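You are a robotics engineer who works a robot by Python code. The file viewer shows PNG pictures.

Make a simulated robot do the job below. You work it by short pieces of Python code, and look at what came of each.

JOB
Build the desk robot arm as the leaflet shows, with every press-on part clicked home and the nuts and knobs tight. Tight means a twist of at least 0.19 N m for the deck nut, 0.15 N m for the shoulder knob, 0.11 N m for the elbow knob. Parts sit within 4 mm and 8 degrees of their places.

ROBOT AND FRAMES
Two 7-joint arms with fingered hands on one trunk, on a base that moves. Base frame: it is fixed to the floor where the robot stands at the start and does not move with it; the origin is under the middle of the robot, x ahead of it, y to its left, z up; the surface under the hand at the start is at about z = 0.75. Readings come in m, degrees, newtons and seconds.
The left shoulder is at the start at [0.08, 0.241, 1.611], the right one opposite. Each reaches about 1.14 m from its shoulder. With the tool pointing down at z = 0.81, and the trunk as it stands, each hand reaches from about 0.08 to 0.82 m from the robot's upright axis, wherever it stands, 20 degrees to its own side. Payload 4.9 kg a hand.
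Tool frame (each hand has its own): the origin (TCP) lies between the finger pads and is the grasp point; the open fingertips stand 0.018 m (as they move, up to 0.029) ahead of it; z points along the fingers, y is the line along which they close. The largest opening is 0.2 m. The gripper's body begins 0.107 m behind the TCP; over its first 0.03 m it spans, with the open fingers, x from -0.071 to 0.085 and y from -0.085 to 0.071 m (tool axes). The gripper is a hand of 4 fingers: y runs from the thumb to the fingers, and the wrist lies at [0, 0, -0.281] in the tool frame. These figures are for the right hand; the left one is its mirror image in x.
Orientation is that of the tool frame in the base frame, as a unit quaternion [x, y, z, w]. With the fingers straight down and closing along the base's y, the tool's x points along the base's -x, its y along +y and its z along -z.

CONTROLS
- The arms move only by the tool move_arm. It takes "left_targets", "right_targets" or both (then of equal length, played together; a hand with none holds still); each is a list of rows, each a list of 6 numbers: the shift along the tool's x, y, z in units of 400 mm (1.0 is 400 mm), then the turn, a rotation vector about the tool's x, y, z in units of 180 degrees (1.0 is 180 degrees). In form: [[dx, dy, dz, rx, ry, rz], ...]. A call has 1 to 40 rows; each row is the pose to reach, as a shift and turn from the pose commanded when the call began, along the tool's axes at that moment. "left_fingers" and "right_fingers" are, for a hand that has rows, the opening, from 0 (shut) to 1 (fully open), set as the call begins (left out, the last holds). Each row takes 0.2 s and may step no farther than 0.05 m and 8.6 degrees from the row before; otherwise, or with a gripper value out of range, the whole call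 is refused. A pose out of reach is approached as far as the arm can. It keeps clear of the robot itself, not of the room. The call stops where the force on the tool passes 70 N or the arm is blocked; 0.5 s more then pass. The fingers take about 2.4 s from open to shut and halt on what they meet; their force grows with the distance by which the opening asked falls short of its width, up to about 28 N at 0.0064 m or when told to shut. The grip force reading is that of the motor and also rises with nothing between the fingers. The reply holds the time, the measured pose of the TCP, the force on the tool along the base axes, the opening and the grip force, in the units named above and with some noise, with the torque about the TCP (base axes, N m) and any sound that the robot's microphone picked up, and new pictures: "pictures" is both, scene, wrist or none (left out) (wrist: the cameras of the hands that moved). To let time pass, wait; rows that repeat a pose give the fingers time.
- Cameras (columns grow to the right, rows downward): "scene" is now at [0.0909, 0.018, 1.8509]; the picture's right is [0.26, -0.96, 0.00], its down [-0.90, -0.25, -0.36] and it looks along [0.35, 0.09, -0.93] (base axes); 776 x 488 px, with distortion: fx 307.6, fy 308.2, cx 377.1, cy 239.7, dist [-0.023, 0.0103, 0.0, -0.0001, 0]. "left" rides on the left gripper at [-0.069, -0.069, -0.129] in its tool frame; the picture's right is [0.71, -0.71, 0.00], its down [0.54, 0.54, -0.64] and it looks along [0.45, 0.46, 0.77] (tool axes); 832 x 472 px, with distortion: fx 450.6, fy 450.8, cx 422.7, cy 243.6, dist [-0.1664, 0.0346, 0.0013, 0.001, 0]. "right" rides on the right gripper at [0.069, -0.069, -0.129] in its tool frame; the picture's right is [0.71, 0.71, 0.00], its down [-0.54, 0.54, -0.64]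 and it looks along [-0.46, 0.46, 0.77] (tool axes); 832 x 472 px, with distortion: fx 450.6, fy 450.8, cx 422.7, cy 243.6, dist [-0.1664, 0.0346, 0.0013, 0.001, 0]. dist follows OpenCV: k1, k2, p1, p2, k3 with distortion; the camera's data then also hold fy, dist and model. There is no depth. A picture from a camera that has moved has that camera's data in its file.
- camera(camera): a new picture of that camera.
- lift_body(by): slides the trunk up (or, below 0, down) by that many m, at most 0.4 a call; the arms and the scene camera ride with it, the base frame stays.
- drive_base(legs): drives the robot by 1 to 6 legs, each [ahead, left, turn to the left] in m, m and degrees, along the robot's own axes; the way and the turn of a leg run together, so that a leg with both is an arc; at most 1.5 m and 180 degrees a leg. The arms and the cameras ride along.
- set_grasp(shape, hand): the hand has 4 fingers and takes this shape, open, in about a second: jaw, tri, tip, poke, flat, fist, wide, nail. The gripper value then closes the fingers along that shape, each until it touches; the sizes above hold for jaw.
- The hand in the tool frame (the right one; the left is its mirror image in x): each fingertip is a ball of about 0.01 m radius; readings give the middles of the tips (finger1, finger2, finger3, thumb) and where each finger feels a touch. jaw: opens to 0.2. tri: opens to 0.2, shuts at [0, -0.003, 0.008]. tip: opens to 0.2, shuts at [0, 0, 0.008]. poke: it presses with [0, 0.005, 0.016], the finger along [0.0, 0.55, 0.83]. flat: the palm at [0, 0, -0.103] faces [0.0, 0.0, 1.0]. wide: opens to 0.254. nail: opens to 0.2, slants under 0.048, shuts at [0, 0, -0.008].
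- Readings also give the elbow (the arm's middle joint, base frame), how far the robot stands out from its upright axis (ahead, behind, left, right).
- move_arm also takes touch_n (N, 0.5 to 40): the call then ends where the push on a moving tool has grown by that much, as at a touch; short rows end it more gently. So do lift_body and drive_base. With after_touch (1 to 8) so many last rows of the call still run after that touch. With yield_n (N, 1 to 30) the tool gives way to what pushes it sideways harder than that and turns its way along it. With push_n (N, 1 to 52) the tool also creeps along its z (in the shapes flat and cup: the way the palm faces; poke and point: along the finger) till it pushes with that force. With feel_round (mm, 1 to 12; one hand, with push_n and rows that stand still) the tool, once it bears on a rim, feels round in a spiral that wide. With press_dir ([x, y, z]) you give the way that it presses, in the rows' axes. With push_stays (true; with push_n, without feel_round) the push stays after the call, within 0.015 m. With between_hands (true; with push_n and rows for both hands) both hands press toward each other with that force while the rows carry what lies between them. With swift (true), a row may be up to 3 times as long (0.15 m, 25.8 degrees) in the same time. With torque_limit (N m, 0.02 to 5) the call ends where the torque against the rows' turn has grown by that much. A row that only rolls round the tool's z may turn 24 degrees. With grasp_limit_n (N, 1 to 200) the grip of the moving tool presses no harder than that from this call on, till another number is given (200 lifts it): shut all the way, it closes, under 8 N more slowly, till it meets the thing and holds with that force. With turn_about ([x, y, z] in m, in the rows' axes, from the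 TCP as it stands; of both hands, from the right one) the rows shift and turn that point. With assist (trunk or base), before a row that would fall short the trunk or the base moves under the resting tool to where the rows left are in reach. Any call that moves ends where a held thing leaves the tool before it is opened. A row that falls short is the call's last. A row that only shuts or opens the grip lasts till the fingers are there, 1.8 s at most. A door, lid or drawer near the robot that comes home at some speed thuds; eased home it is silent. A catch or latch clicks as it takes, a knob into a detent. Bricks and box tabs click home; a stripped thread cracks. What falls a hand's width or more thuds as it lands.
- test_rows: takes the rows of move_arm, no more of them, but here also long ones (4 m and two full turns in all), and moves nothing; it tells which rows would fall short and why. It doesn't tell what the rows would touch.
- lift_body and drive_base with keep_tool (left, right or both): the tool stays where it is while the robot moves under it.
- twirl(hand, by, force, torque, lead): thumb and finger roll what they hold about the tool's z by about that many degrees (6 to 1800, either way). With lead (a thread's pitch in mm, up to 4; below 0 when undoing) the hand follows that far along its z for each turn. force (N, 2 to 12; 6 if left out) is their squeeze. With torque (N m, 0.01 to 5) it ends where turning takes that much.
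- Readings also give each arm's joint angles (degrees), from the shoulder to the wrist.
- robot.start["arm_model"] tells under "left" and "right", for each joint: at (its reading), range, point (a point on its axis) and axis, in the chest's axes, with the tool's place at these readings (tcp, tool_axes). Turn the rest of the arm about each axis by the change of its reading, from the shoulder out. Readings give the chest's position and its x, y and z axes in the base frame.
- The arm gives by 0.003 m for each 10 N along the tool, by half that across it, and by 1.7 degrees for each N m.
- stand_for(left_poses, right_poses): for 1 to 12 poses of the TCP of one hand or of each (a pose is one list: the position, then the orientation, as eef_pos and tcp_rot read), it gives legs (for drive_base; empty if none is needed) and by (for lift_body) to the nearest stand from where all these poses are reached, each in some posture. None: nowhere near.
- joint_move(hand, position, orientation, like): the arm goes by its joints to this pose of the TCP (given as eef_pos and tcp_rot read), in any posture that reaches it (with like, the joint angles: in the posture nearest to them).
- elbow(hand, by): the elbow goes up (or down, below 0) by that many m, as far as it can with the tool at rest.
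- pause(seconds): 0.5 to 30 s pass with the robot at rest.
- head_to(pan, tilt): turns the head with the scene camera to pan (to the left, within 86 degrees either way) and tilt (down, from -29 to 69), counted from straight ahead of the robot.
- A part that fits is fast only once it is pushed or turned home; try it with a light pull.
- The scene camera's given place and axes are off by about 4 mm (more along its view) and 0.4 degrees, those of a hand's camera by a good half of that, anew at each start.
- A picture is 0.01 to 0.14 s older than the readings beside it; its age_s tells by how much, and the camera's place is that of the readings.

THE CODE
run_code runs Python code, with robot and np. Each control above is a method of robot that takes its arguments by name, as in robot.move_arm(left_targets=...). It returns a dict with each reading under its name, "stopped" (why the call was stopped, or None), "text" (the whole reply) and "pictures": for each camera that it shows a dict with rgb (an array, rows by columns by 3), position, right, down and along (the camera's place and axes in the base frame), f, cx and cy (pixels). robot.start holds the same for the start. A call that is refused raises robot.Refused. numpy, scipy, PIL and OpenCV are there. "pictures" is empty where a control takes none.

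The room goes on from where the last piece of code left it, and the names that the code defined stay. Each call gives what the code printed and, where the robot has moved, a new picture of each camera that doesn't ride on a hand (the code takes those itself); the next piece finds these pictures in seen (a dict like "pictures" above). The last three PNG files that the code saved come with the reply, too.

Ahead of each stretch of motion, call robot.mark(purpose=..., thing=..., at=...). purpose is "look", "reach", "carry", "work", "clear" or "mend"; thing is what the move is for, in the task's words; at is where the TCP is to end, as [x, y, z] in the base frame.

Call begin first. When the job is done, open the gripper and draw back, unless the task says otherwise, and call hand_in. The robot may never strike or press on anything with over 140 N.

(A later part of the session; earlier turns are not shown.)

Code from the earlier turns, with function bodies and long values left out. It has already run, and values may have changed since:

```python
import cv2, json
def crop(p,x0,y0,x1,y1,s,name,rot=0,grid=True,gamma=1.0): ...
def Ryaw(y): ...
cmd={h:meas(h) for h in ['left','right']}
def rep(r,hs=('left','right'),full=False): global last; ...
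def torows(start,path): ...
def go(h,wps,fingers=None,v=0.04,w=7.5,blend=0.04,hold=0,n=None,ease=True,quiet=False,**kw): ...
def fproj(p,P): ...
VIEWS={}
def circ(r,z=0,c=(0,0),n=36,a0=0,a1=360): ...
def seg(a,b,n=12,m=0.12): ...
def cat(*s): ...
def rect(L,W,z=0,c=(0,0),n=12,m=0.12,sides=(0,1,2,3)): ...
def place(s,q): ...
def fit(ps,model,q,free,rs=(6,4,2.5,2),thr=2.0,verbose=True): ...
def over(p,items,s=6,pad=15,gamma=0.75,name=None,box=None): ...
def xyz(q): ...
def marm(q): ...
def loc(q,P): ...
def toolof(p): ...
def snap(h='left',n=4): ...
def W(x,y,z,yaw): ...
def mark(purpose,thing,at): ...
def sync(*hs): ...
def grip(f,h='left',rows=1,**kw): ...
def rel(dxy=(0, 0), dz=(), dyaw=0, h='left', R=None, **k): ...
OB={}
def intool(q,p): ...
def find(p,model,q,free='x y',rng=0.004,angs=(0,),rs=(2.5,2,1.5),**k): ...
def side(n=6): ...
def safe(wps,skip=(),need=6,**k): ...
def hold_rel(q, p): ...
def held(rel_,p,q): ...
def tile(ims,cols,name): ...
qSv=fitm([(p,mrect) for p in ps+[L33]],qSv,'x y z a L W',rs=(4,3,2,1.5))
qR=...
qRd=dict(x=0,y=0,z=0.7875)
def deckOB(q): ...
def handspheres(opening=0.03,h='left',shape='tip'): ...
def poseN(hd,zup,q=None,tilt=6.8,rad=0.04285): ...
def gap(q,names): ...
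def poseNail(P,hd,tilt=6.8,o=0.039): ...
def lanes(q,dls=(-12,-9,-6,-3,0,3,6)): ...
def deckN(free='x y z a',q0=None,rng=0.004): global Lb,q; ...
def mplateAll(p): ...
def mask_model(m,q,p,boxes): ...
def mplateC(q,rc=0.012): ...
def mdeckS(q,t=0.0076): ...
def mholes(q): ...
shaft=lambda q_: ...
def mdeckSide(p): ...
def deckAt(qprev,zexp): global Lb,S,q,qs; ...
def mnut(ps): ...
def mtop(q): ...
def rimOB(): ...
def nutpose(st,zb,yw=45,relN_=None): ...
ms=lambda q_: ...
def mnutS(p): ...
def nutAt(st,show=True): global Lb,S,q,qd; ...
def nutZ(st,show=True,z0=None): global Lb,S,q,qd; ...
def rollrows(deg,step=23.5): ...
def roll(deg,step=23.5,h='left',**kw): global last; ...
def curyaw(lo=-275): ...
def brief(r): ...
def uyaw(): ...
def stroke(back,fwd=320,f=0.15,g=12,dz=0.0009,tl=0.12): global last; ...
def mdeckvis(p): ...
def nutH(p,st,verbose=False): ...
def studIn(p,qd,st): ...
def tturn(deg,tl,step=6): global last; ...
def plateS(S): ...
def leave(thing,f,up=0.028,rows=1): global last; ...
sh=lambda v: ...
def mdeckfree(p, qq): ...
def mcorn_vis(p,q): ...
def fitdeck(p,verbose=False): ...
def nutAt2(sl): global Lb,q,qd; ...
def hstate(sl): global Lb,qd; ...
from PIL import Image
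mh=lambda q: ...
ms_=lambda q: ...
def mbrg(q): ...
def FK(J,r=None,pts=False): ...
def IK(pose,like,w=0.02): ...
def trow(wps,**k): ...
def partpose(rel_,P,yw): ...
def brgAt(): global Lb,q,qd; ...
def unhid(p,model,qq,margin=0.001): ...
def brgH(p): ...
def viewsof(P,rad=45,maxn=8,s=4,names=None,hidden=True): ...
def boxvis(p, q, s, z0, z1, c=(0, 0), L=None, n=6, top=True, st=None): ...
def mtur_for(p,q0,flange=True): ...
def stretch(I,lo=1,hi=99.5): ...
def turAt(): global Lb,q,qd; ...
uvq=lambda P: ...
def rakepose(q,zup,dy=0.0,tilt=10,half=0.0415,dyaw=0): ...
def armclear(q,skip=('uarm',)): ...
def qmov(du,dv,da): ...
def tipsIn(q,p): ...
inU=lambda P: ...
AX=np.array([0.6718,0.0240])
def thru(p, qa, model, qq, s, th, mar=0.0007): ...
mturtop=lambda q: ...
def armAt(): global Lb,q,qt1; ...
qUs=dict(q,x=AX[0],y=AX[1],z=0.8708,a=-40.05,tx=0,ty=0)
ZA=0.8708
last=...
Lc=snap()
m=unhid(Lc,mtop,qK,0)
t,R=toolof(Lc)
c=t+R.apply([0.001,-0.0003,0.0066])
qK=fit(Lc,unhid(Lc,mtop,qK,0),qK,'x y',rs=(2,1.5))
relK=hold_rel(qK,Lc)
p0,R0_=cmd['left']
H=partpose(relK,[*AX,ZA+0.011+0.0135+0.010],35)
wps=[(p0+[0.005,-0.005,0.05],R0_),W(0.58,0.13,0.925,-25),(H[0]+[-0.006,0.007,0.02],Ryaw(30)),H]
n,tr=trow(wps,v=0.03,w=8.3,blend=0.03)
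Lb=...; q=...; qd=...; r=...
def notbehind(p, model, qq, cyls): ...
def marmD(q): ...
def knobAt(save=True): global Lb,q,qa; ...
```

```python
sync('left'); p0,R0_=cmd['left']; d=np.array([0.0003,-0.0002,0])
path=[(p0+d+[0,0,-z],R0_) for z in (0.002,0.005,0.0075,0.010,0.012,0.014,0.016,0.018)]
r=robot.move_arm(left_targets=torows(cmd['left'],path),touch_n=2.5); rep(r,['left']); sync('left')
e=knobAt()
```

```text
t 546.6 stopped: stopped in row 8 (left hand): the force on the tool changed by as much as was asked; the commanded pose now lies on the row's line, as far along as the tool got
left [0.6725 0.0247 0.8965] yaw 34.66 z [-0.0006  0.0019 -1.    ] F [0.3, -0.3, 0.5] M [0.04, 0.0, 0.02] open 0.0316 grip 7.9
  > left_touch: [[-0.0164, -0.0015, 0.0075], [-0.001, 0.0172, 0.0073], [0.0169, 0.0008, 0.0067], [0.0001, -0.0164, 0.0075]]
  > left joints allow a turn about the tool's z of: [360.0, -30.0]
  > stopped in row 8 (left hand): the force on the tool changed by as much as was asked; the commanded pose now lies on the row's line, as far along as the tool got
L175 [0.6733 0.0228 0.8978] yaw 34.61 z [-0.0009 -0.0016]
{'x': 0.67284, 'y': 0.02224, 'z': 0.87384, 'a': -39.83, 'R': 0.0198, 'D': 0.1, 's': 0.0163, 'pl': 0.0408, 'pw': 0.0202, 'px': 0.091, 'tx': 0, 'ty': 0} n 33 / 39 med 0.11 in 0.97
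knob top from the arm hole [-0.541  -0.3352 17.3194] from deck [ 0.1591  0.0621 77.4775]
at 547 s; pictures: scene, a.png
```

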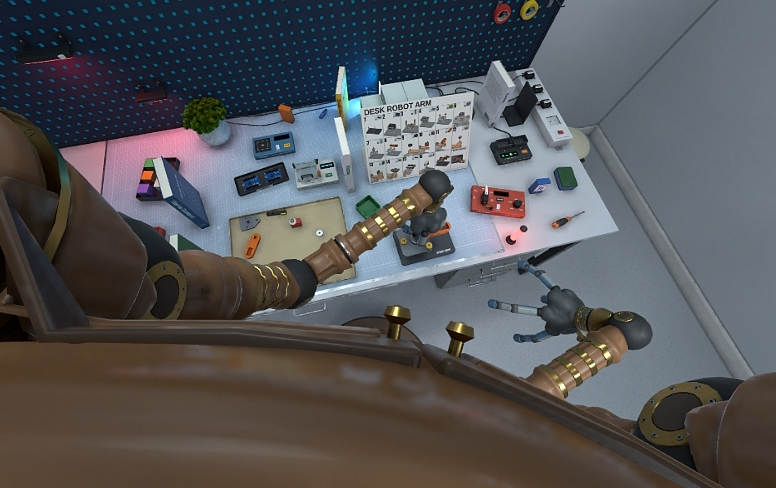

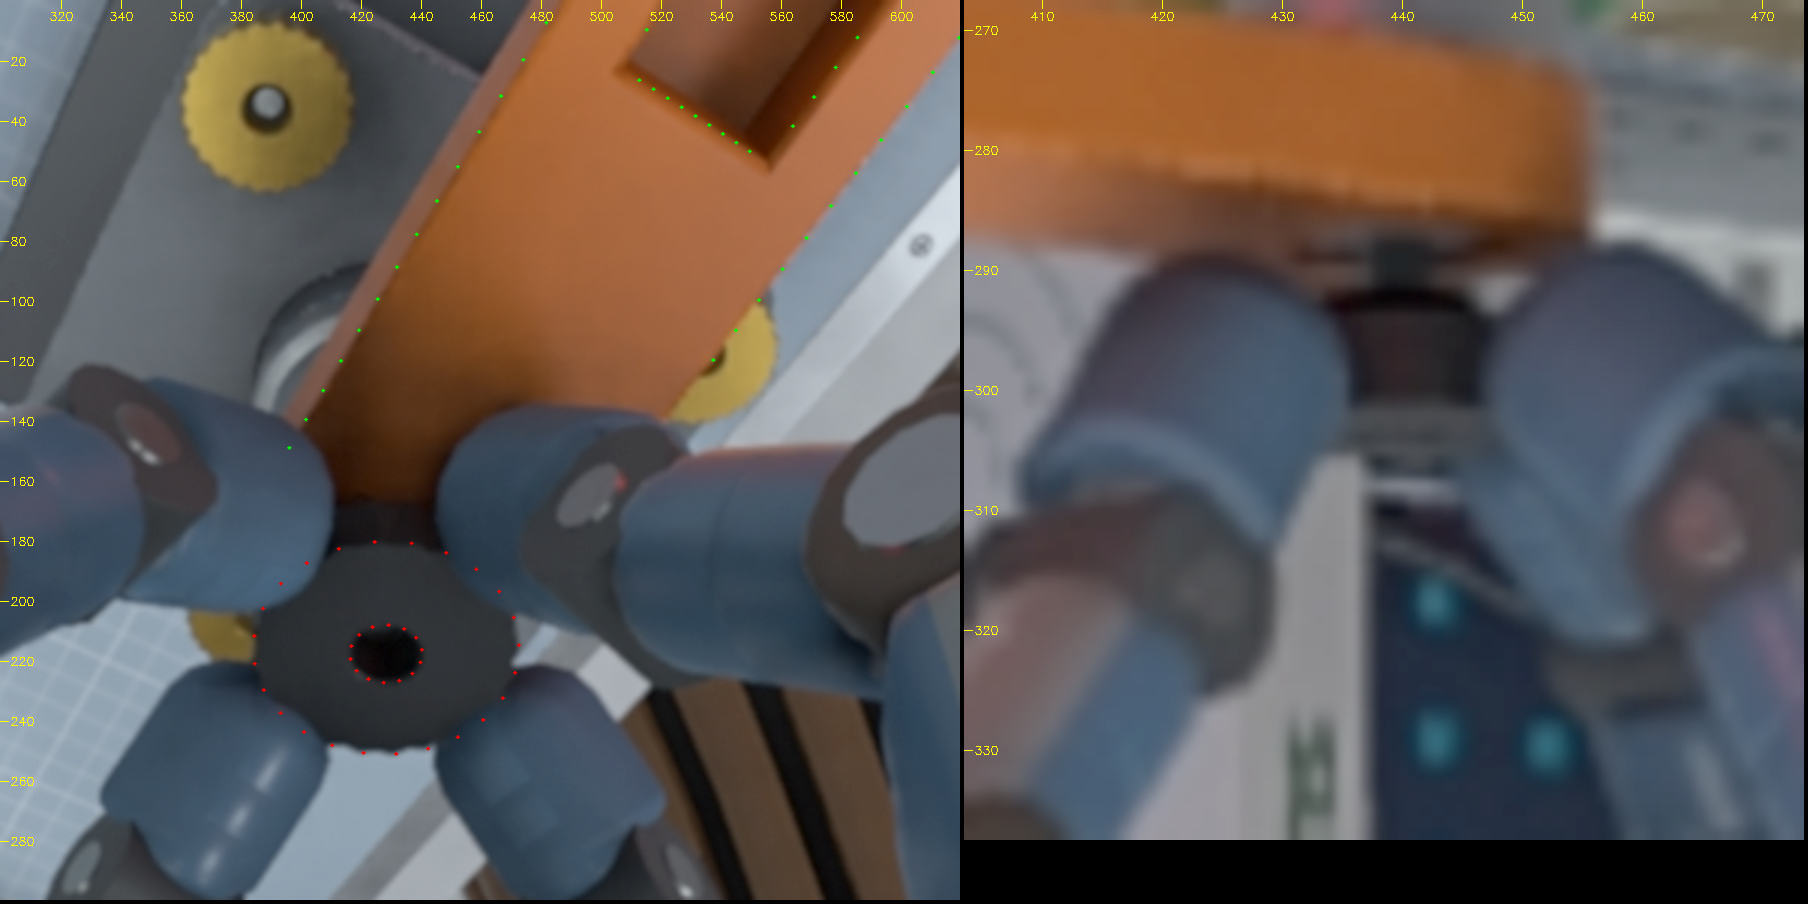

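```python
def kstate(qk,sl,ztop):
    global Lb,qd
    Lb=snap(n=2); qd=fitdeck(Lb); sp=loc(qd,sl)[0]; t,R=toolof(Lb)
    q0=dict(qk,x=sp[0],y=sp[1],z=t[2]-0.007); qq=find(Lb,unhid(Lb,mtop,q0,0),q0,'x y',rng=0.003,verbose=False)
    d=xyz(qq)-Lb['position']; dh=d[:2]/np.linalg.norm(d[:2]); s=((sp[:2]-Lb['position'][:2])@dh)/np.linalg.norm(d[:2]); P=Lb['position']+d*s
    Sd=side(); z0=qd['z']+ztop
    print('   knob top over seat %.1f, TCP over seat %.1f, stud in tool'%((P[2]-z0)*1000,(t[2]-z0)*1000),np.round(R.inv().apply(sp-t)[:2]*1000,1),'deck a %.1f'%qd['a'],last['left_elbow'],last['left_joint angles']); return t[2]-z0
mark('work','shoulder knob',cmd['left'][0])
r=roll(270,torque_limit=0.10); brief(r); h=kstate(qK,[0,0,0],0.058)
Sd=side(); tile([crop(Lb,240,0,620,350,3,None),crop(Sd,335,240,475,340,5,None,gamma=0.7)],2,'a.png')
```

```text
t 549.6 yaw 124.8 F [-1.8, -1.0, -1.3] M [0.01, -0.02, 0.02] open 0.0313 grip 8.1  []
L176 [0.6717 0.0249 0.8954] yaw 124.77 z [-0.0013  0.0066]
   knob top over seat 18.4, TCP over seat 25.5, stud in tool [1.9 1. ] deck a -40.0 [0.407, 0.3245, 1.2966] [26.8, 46.2, -106.1, 88.5, 45.0, -77.7, -91.9]
at 550 s; pictures: scene, a.png
```

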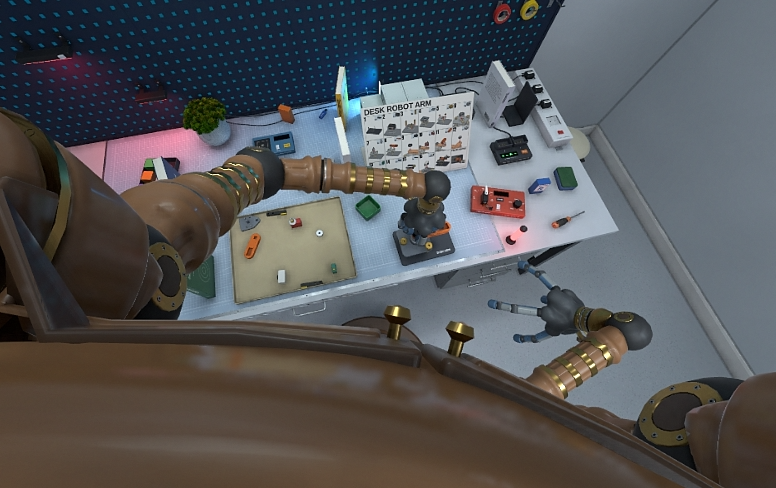

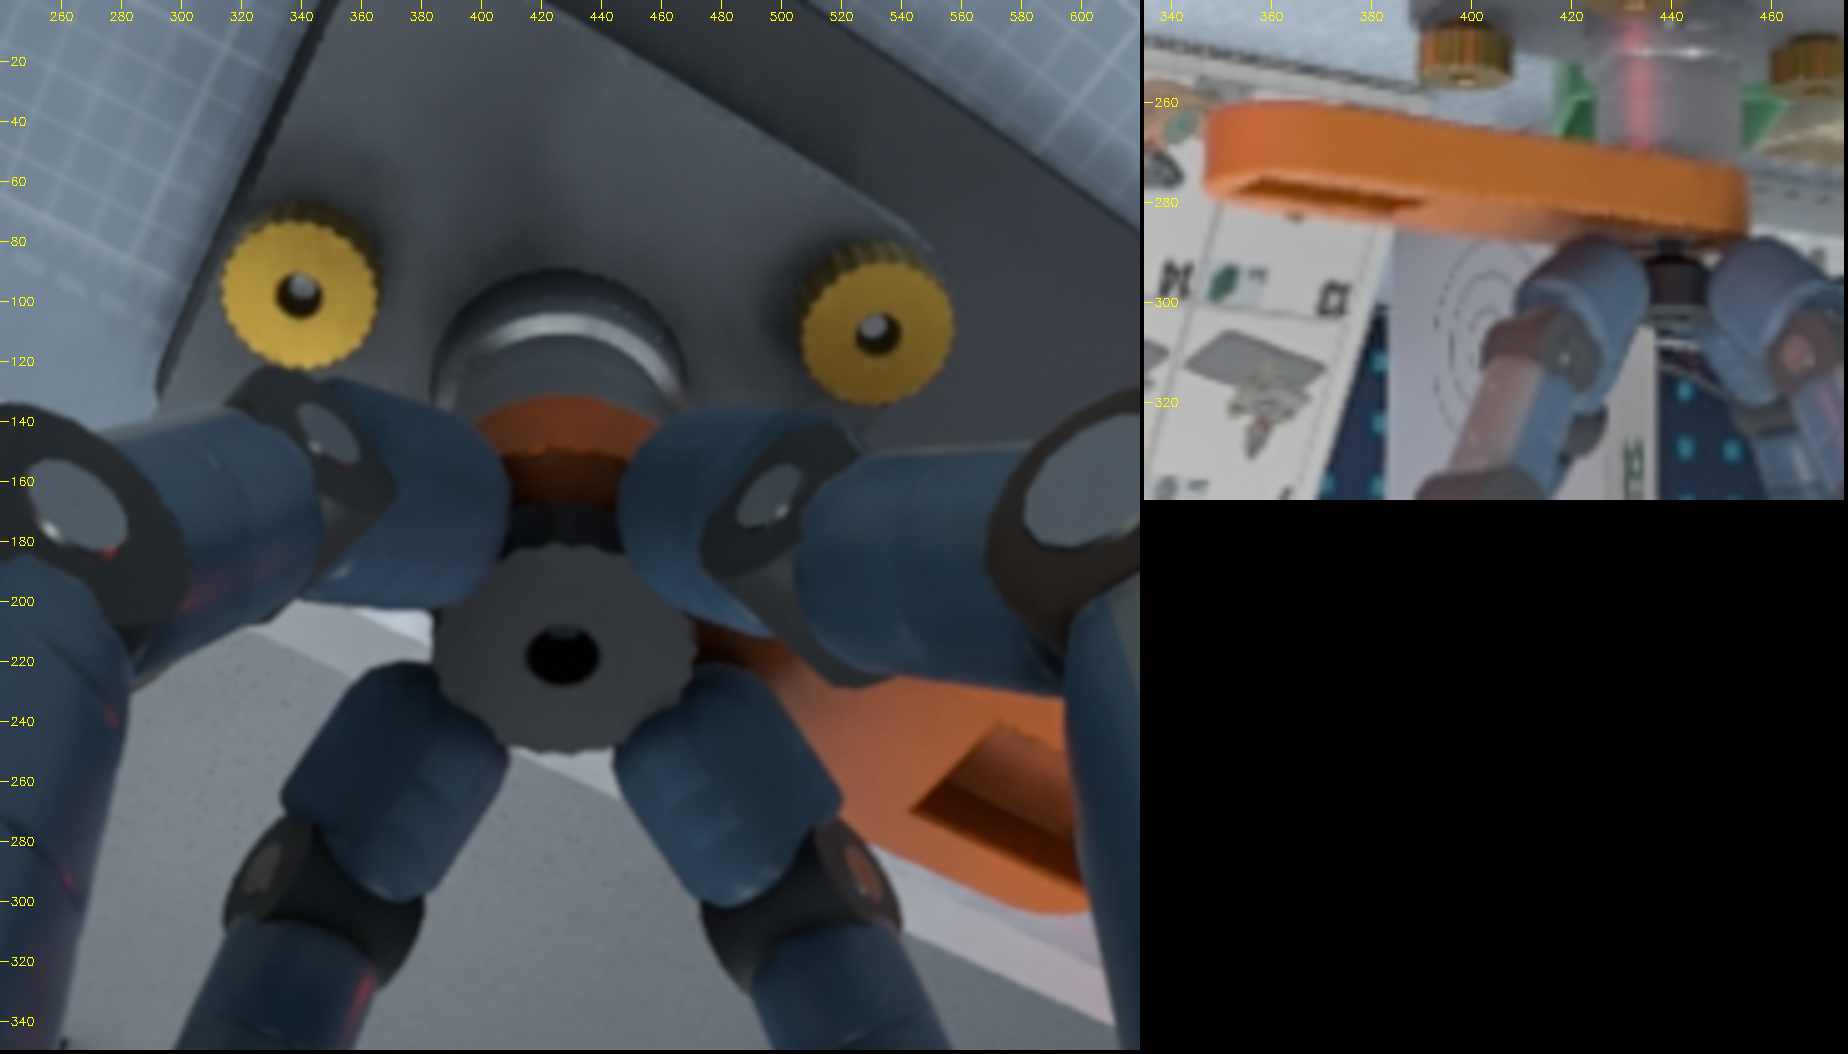

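```python
for i in range(3):
    r=stroke(280,280,f=0.205,g=11,dz=float(np.clip(h-0.0218,0,0.001)),tl=0.10); h=kstate(qK,[0,0,0],0.058)
    if r['stopped']: break
```

```text
grip 8.1 [[-0.0147, 0.0013, 0.0072], [0.0008, 0.0174, 0.008], [0.0184, -0.0004, 0.0083], [-0.0019, -0.0164, 0.0085]]
t 558.2 yaw 124.9 F [-1.8, -0.7, 0.6] M [-0.07, 0.05, 0.03] open 0.0291 grip 11.3  []
L177 [0.6723 0.0268 0.8952] yaw 124.87 z [-0.0029  0.0023]
   knob top over seat 17.3, TCP over seat 23.7, stud in tool [2.2 0.3] deck a -39.9 [0.4019, 0.3243, 1.2937] [27.2, 45.5, -105.6, 88.3, 44.6, -77.8, -92.7]
grip 7.1 [[-0.0153, 0.001, 0.0085], [0.0013, 0.017, 0.0083], [0.0179, 0.0, 0.0101], [0.0, -0.0175, 0.0078]]
t 566.7 yaw 124.7 F [-0.3, -2.5, 0.7] M [-0.06, 0.0, 0.03] open 0.0290 grip 11.2  []
L178 [0.6732 0.0239 0.8934] yaw 124.74 z [0.0033 0.0025]
   knob top over seat 16.7, TCP over seat 23.1, stud in tool [1.2 1.1] deck a -39.9 [0.4008, 0.3232, 1.2925] [27.4, 45.1, -105.4, 88.4, 43.8, -77.9, -92.9]
grip 9.9 [[-0.0157, -0.001, 0.0083], [-0.0007, 0.017, 0.0071], [0.0168, 0.0014, 0.0078], [0.0012, -0.0166, 0.0073]]
t 575.9 yaw 125.0 F [-0.9, -1.5, -1.2] M [-0.05, -0.02, 0.03] open 0.0310 grip 11.4  []
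L179 [0.6727 0.0256 0.8925] yaw 124.96 z [0.0001 0.0059]
   knob top over seat 15.5, TCP over seat 20.1, stud in tool [-0.6  1.7] deck a -40.0 [0.3981, 0.3164, 1.2805] [27.8, 43.5, -104.0, 88.1, 42.5, -79.3, -94.0]
at 576 s; pictures: scene
```

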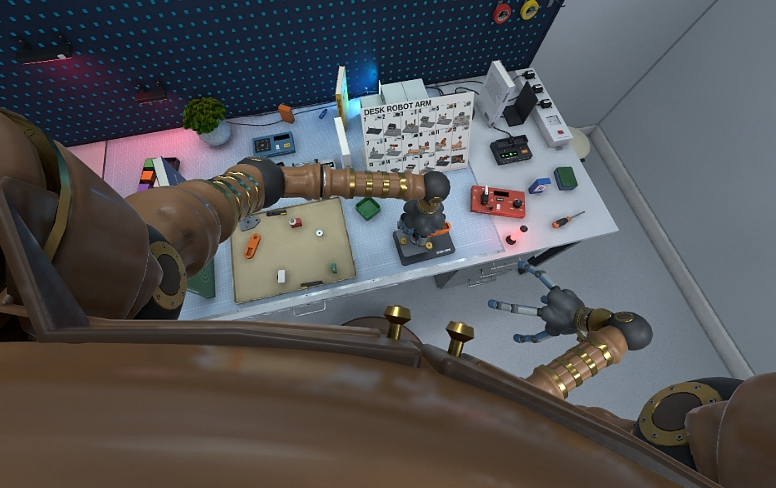

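```python
for i in range(2):
    r=stroke(280,280,f=0.205,g=13,dz=0.0,tl=0.10); h=kstate(qK,[0,0,0],0.058)
    if r['stopped']: break
Sd=side(); tile([crop(Lb,240,0,620,350,3,None),crop(Sd,335,240,475,340,5,None,gamma=0.7)],2,'a.png')
```

```text
grip 9.0 [[-0.0153, -0.0003, 0.0087], [-0.0003, 0.0161, 0.0064], [0.0172, -0.0002, 0.0076], [-0.0002, -0.0163, 0.0076]]
t 584.1 yaw 124.3 F [0.5, -3.0, 0.5] M [-0.08, -0.04, 0.01] open 0.0294 grip 12.9  []
L180 [0.6727 0.024  0.893 ] yaw 124.33 z [-0.0022 -0.0011]
   knob top over seat 14.7, TCP over seat 22.7, stud in tool [1.4 0.2] deck a -40.1 [0.3902, 0.3164, 1.2777] [28.0, 43.1, -103.6, 88.1, 42.5, -79.4, -95.1]
grip 8.7 [[-0.0155, 0.0006, 0.0078], [0.0017, 0.0153, 0.0089], [0.0176, -0.0013, 0.0083], [-0.0005, -0.017, 0.0089]]
t 590.9 yaw -33.9 F [-7.8, 5.4, 0.1] M [-0.01, 0.0, 0.1] open 0.0282 grip 12.7 stopped in row 6 (left hand): the torque grew by the amount asked; the commanded pose is now the measured one []
L181 [0.6715 0.0256 0.8949] yaw -33.92 z [0.0004 0.0008]
   knob top over seat 15.6, TCP over seat 22.6, stud in tool [ 3.8 -0.6] deck a -40.2 [0.2777, 0.1613, 1.1815] [16.4, 11.9, -56.3, 88.2, 9.9, -94.7, 76.1]
at 591 s; pictures: scene, a.png
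```

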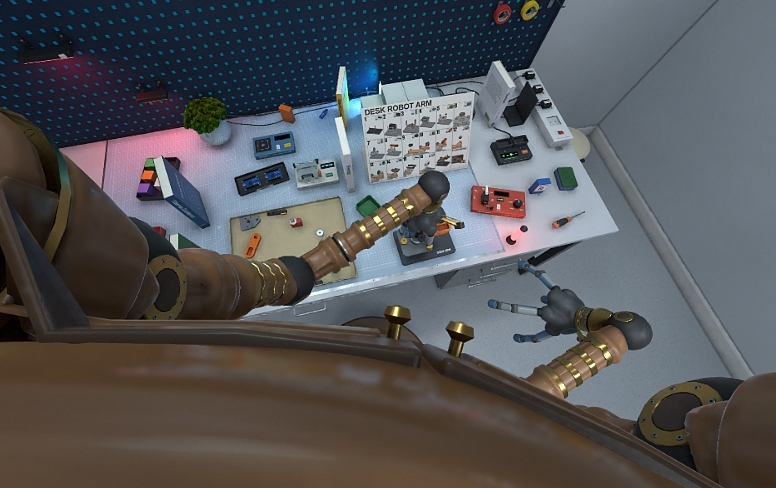

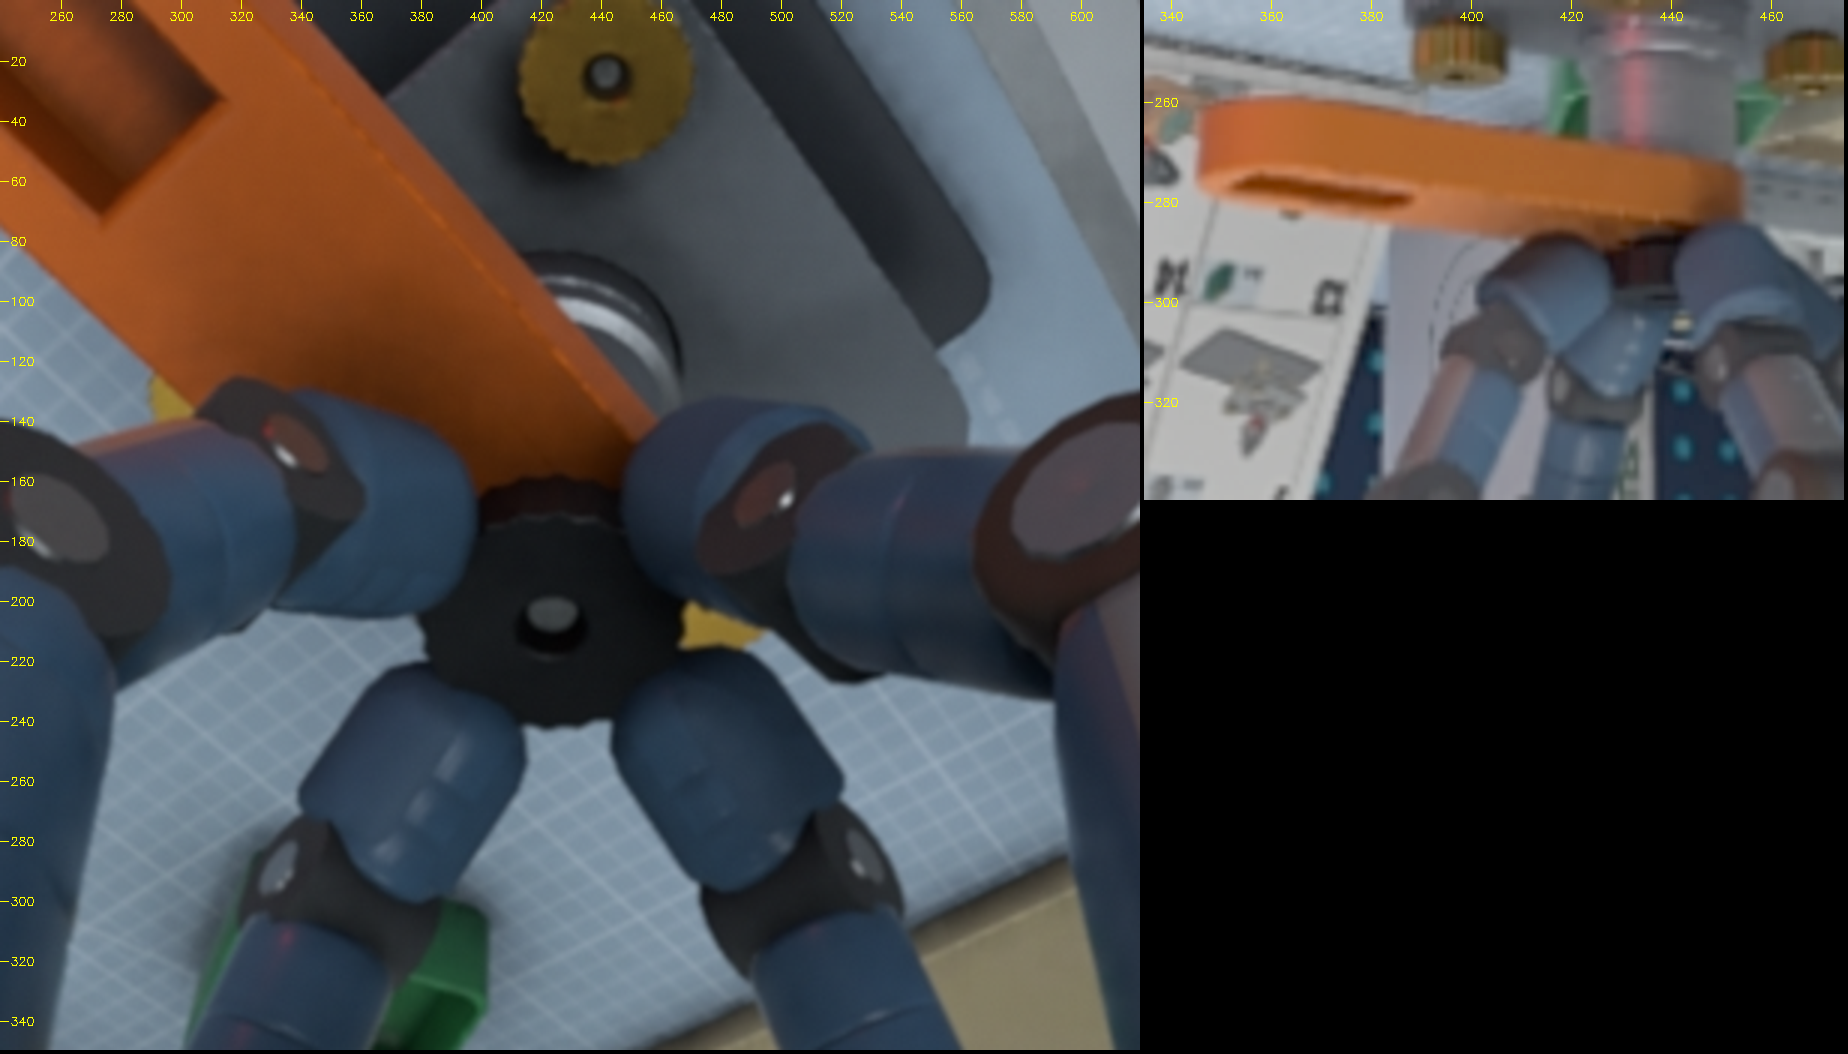

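```python
print(np.round(np.array(r['left_fingertips'])*1000,1).tolist(), r['left_touch'], r['left_eef_pos'])
Lb=snap(); qd=fitdeck(Lb,True)
qa=dict(qUs,x=qd['x'],y=qd['y'],z=qd['z']+0.0578); t,R=toolof(Lb)
m=notbehind(Lb,unhid(Lb,marmD,qa),qa,[(np.array([t[0],t[1],t[2]-0.008]),0.019,0.0135)]); qa=find(Lb,m,qa,'x y z a',rng=0.004,rs=(3,2,1.5)); print('arm hole in tool',intool(qa,Lb)*1000,'deck in tool',intool(qd,Lb)*1000)
q0=dict(qK,x=t[0],y=t[1],z=t[2]-0.008); qq=find(Lb,unhid(Lb,mtop,q0,0),q0,'x y',rng=0.005); print(intool(qq,Lb)*1000)
over(Lb,[(mtop,qq),(m,qa),(mdeckfree(Lb,qd),qd)],s=3,box=(200,0,660,350),name='a.png',gamma=0.6)
```

```text
[[-24.8, 4.5, 9.0], [0.7, 22.0, 6.5], [21.4, -1.5, 6.5], [-0.3, -24.5, 7.9]] [[-0.0188, 0.0024, 0.009], [-0.0005, 0.0159, 0.0071], [0.0148, -0.0004, 0.0067], [-0.0024, -0.0184, 0.0081]] [0.669, 0.0267, 0.8937]
L182 [0.6715 0.0256 0.8949] yaw -33.92 z [0.0004 0.0008]
{'x': 0.66807, 'y': 0.02728, 'z': 0.81432, 'a': -40.17, 'L': 0.11111, 'W': 0.1059, 'ox': -0.00474, 'rs': 0.02198, 'rh': 0.00377, 'hs': 0.04605, 'rc': 0.01451, 'tx': 0, 'ty': 0} n 42 / 103 med 0.21 in 0.76
{'x': 0.67191, 'y': 0.02298, 'z': 0.87433, 'a': -40.05, 'R': 0.0198, 'D': 0.1, 's': 0.0163, 'pl': 0.0408, 'pw': 0.0202, 'px': 0.091, 'tx': 0, 'ty': 0} n 40 / 50 med 0.14 in 0.95
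arm hole in tool [-1.7958 -2.0247 20.5438] deck in tool [ 3.7806 -0.66   80.5559]
{'x': 0.67275, 'y': 0.02348, 'z': np.float64(0.88687), 'a': 0, 'r': 0.0167, 'rh': 0.00454, 'tx': 0, 'ty': 0} n 27 / 31 med 0.53 in 0.67
[-2.2102 -1.1351  7.9987]
at 591 s; pictures: a.png
```

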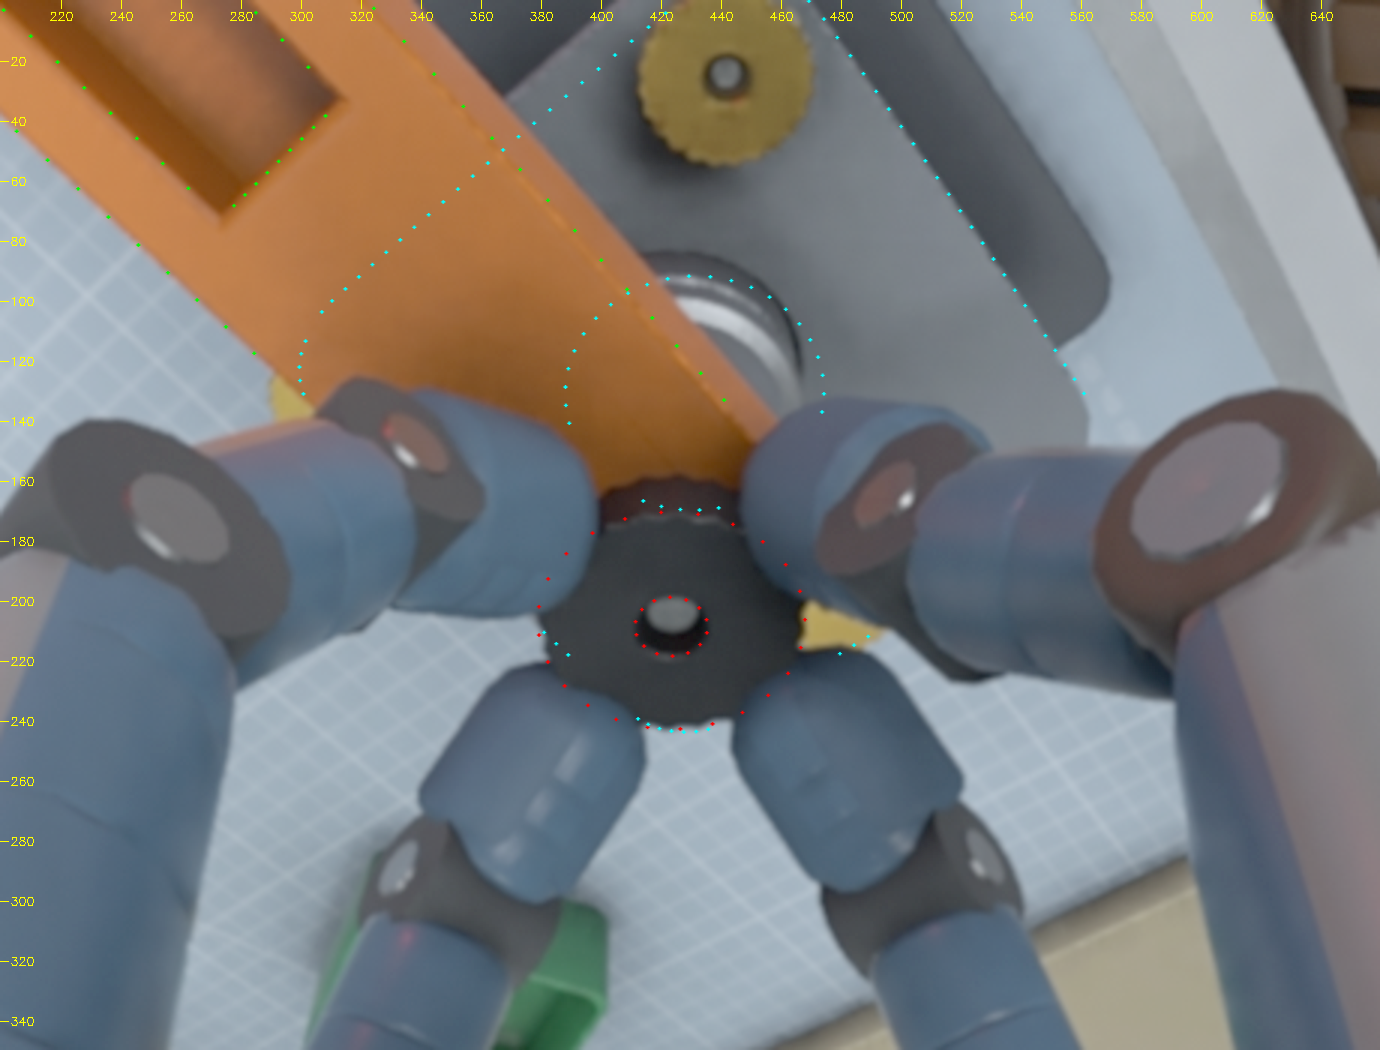

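```python
r=robot.move_arm(left_targets=[[0]*6],left_fingers=0.205); last=r; brief(r); print(r.get('left_touch'))
def knobInTool():
    global Lb,qa
    Lb=snap(); t,R=toolof(Lb); q0=dict(qK,x=t[0],y=t[1],z=t[2]-0.008); qq=find(Lb,unhid(Lb,mtop,q0,0),q0,'x y',rng=0.005,verbose=False)
    qa=dict(qUs,x=qq['x'],y=qq['y'],z=t[2]-0.0215); m=notbehind(Lb,unhid(Lb,marmD,qa),qa,[(xyz(qq),0.018,0.0135)]); qa=find(Lb,m,qa,'x y z a',rng=0.002,rs=(3,2,1.5),verbose=False)
    print('knob in tool',intool(qq,Lb)*1000,'arm',intool(qa,Lb)*1000,qa['a']); over(Lb,[(mtop,qq),(m,qa)],s=3,box=(200,0,660,350),name='a.png',gamma=0.6); return intool(qq,Lb),intool(qa,Lb)
dk,da=knobInTool()
Sd=side(); crop(Sd,400,265,480,320,14,'b.png',gamma=0.6)
```

```text
t 593.5 yaw -34.0 F [0.3, 0.3, -0.2] M [-0.01, -0.01, -0.01] open 0.0408 grip 0.1  []
None
L183 [0.67   0.0244 0.8922] yaw -33.97 z [0.0021 0.0016]
knob in tool [-1.1121 -1.2298  7.9979] arm [-1.1731 -2.1678 20.1934] -40.18970781764996
at 594 s; pictures: scene, a.png, b.png
```

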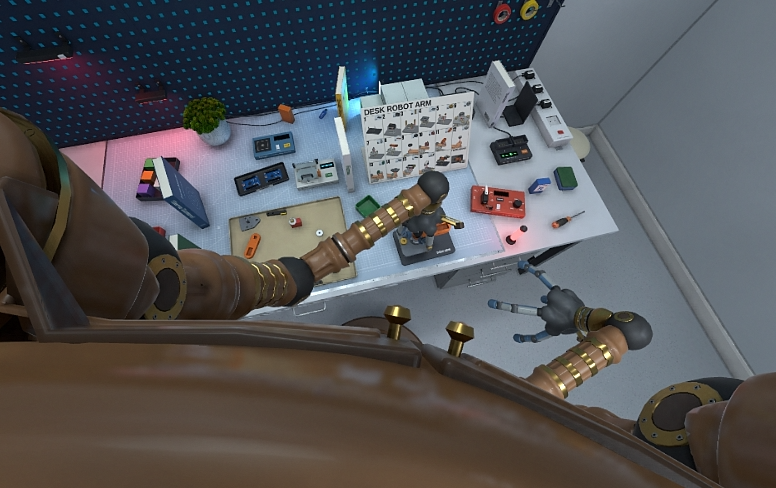

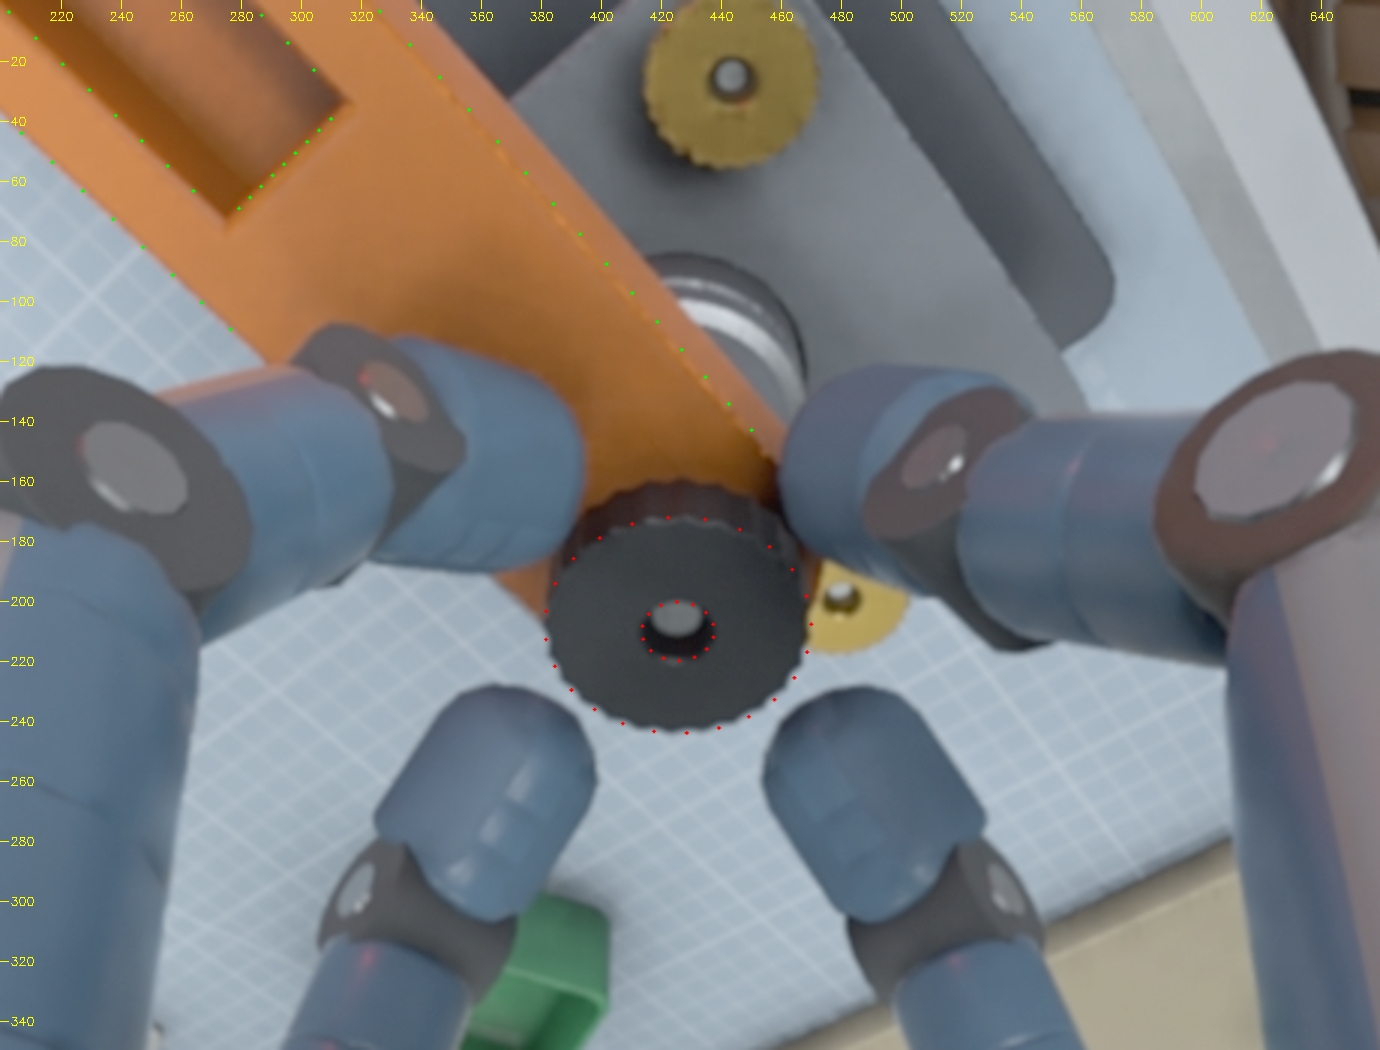

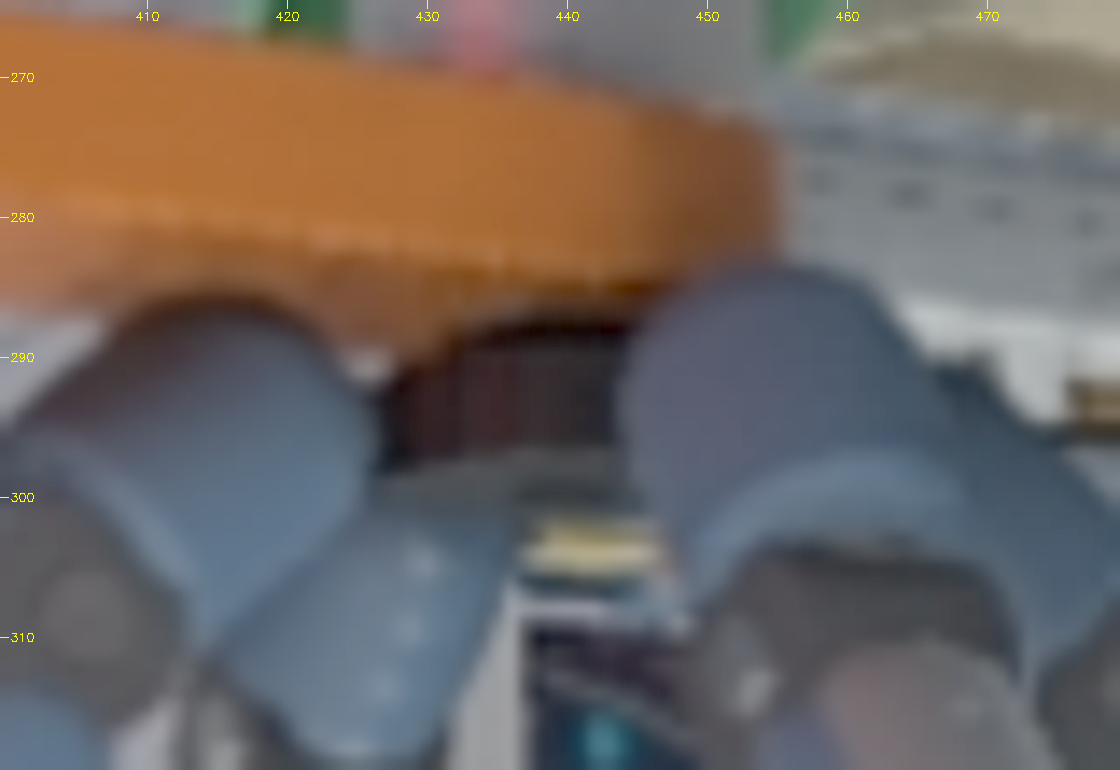

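```python
r=robot.move_arm(left_targets=[[-0.0012/0.4,-0.0011/0.4,-0.0002/0.4,0,0,0]]); last=r
r=robot.move_arm(left_targets=[[0]*6],left_fingers=0.0,grasp_limit_n=16); last=r; brief(r); print(r['left_touch'])
r=tturn(48,0.17,step=6); print(r['left_touch'])
```

```text
t 595.1 yaw -33.8 F [1.0, -0.1, 1.0] M [0.03, 0.02, 0.03] open 0.0286 grip 11.8  []
[[-0.0146, 0.0001, 0.0084], [0.0006, 0.0182, 0.008], [0.0191, 0.0018, 0.0082], [0.0011, -0.0162, 0.0078]]
t 596.5 yaw -51.4 F [-0.6, 0.5, 0.2] M [0.06, 0.02, 0.32] open 0.0281 grip 15.7 stopped in row 4 (left hand): the torque grew by the amount asked; the commanded pose is now the measured one []
  tips [[-21.1, 2.6, 8.6], [3.1, 23.9, 8.2], [24.8, -3.9, 8.1], [0.3, -22.9, 8.0]]
[[-0.014, 0.0032, 0.0086], [0.0025, 0.0172, 0.0088], [0.0183, -0.004, 0.0081], [0.0009, -0.015, 0.0075]]
at 597 s; pictures: scene
```

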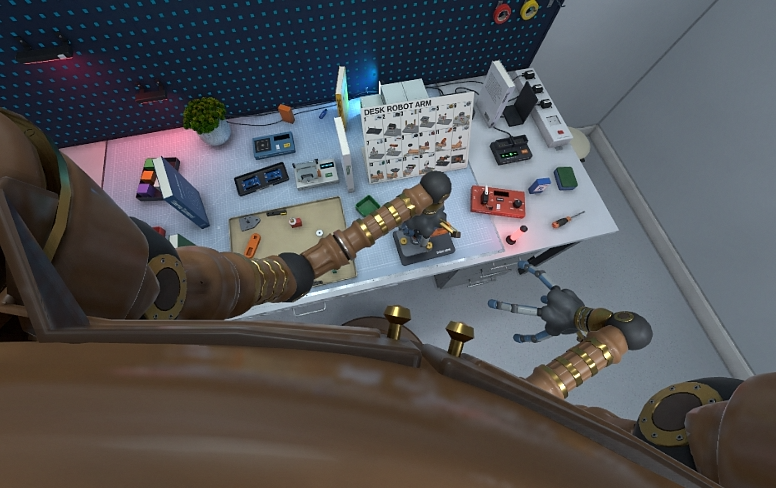

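```python
print([l for l in r['text'].split('\n') if 'heard' in l or 'sound' in l]); dk,da=knobInTool()
OB['knobK']=np.array([[*AX,0.017,ZA+0.0145]])
print(qRd,qR,qSv)
vs=[v for v in viewsof([0.477,0.435,0.785]) if v[1][0]=='L' and int(v[1][1:])>=60]; print([(round(float(d),2),n,uv.round().tolist()) for d,n,uv in vs][:30])
ims=[]
for d,n,uv in vs[:12]:
    k=int(0.045*450/d); x0,y0=int(uv[0])-k,int(uv[1])-k; I=crop(VIEWS[n],x0,y0,x0+2*k,y0+2*k,max(1,int(230/k)),None,gamma=0.7).resize((460,460)); a=np.array(I); cv2.putText(a,n,(200,450),0,0.8,(255,0,0),2); ims.append(Image.fromarray(a))
tile(ims,4,'b.png')
tile([Image.fromarray(VIEWS['RB']['rgb']).crop((360,165,555,292)).rotate(180).resize((1560,1016),Image.LANCZOS)],1,'c.png')
```

```text
[]
L184 [0.6724 0.0223 0.8933] yaw -51.36 z [-0.003   0.0063]
knob in tool [2.6826 0.3744 8.0191] arm [ 2.8563  1.2931 22.4653] -40.668145414602854
{'x': 0, 'y': 0, 'z': 0.7875} {'x': 0.46570706221162067, 'y': 0.40340163512316657, 'z': 0.7855189847874252, 'a': 101.07151617543097, 'L': 0.03831282309628207, 'W': 0.019663698055843885, 'H': 0.032134463079600314, 'o': 0.010140325484990255, 'hd': 0.0014748922196661642, 'ht': 0.02550045854100883} {'x': 0.6783248566873343, 'y': 0.021019723130042654, 'z': 0.8038651699155958, 'a': -39.48842099040155, 'L': 0.06266807469581961, 'W': 0.039052407334311395}
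[(0.16, 'L165', [759.0, 194.0]), (0.16, 'L162', [753.0, 194.0]), (0.18, 'L83', [693.0, 286.0]), (0.18, 'L84', [693.0, 286.0]), (0.18, 'L86', [681.0, 304.0]), (0.18, 'L87', [681.0, 304.0]), (0.18, 'L161', [632.0, 191.0]), (0.18, 'L90', [769.0, 322.0]), (0.18, 'L91', [768.0, 319.0]), (0.19, 'L82', [679.0, 276.0]), (0.19, 'L88', [670.0, 340.0]), (0.19, 'L160', [685.0, 206.0]), (0.19, 'L81', [676.0, 264.0]), (0.19, 'L93', [712.0, 373.0]), (0.19, 'L94', [713.0, 374.0]), (0.19, 'L92', [709.0, 371.0]), (0.2, 'L89', [698.0, 345.0]), (0.2, 'L95', [702.0, 356.0]), (0.2, 'L63', [696.0, 361.0]), (0.2, 'L60', [453.0, 232.0]), (0.21, 'L159', [657.0, 180.0]), (0.21, 'L67', [658.0, 382.0]), (0.21, 'L66', [656.0, 381.0]), (0.21, 'L75', [660.0, 383.0]), (0.21, 'L62', [727.0, 382.0]), (0.22, 'L68', [653.0, 375.0]), (0.22, 'L70', [658.0, 382.0]), (0.22, 'L71', [658.0, 382.0]), (0.22, 'L72', [658.0, 382.0]), (0.22, 'L69', [655.0, 375.0])]
at 597 s; pictures: a.png, b.png, c.png
```

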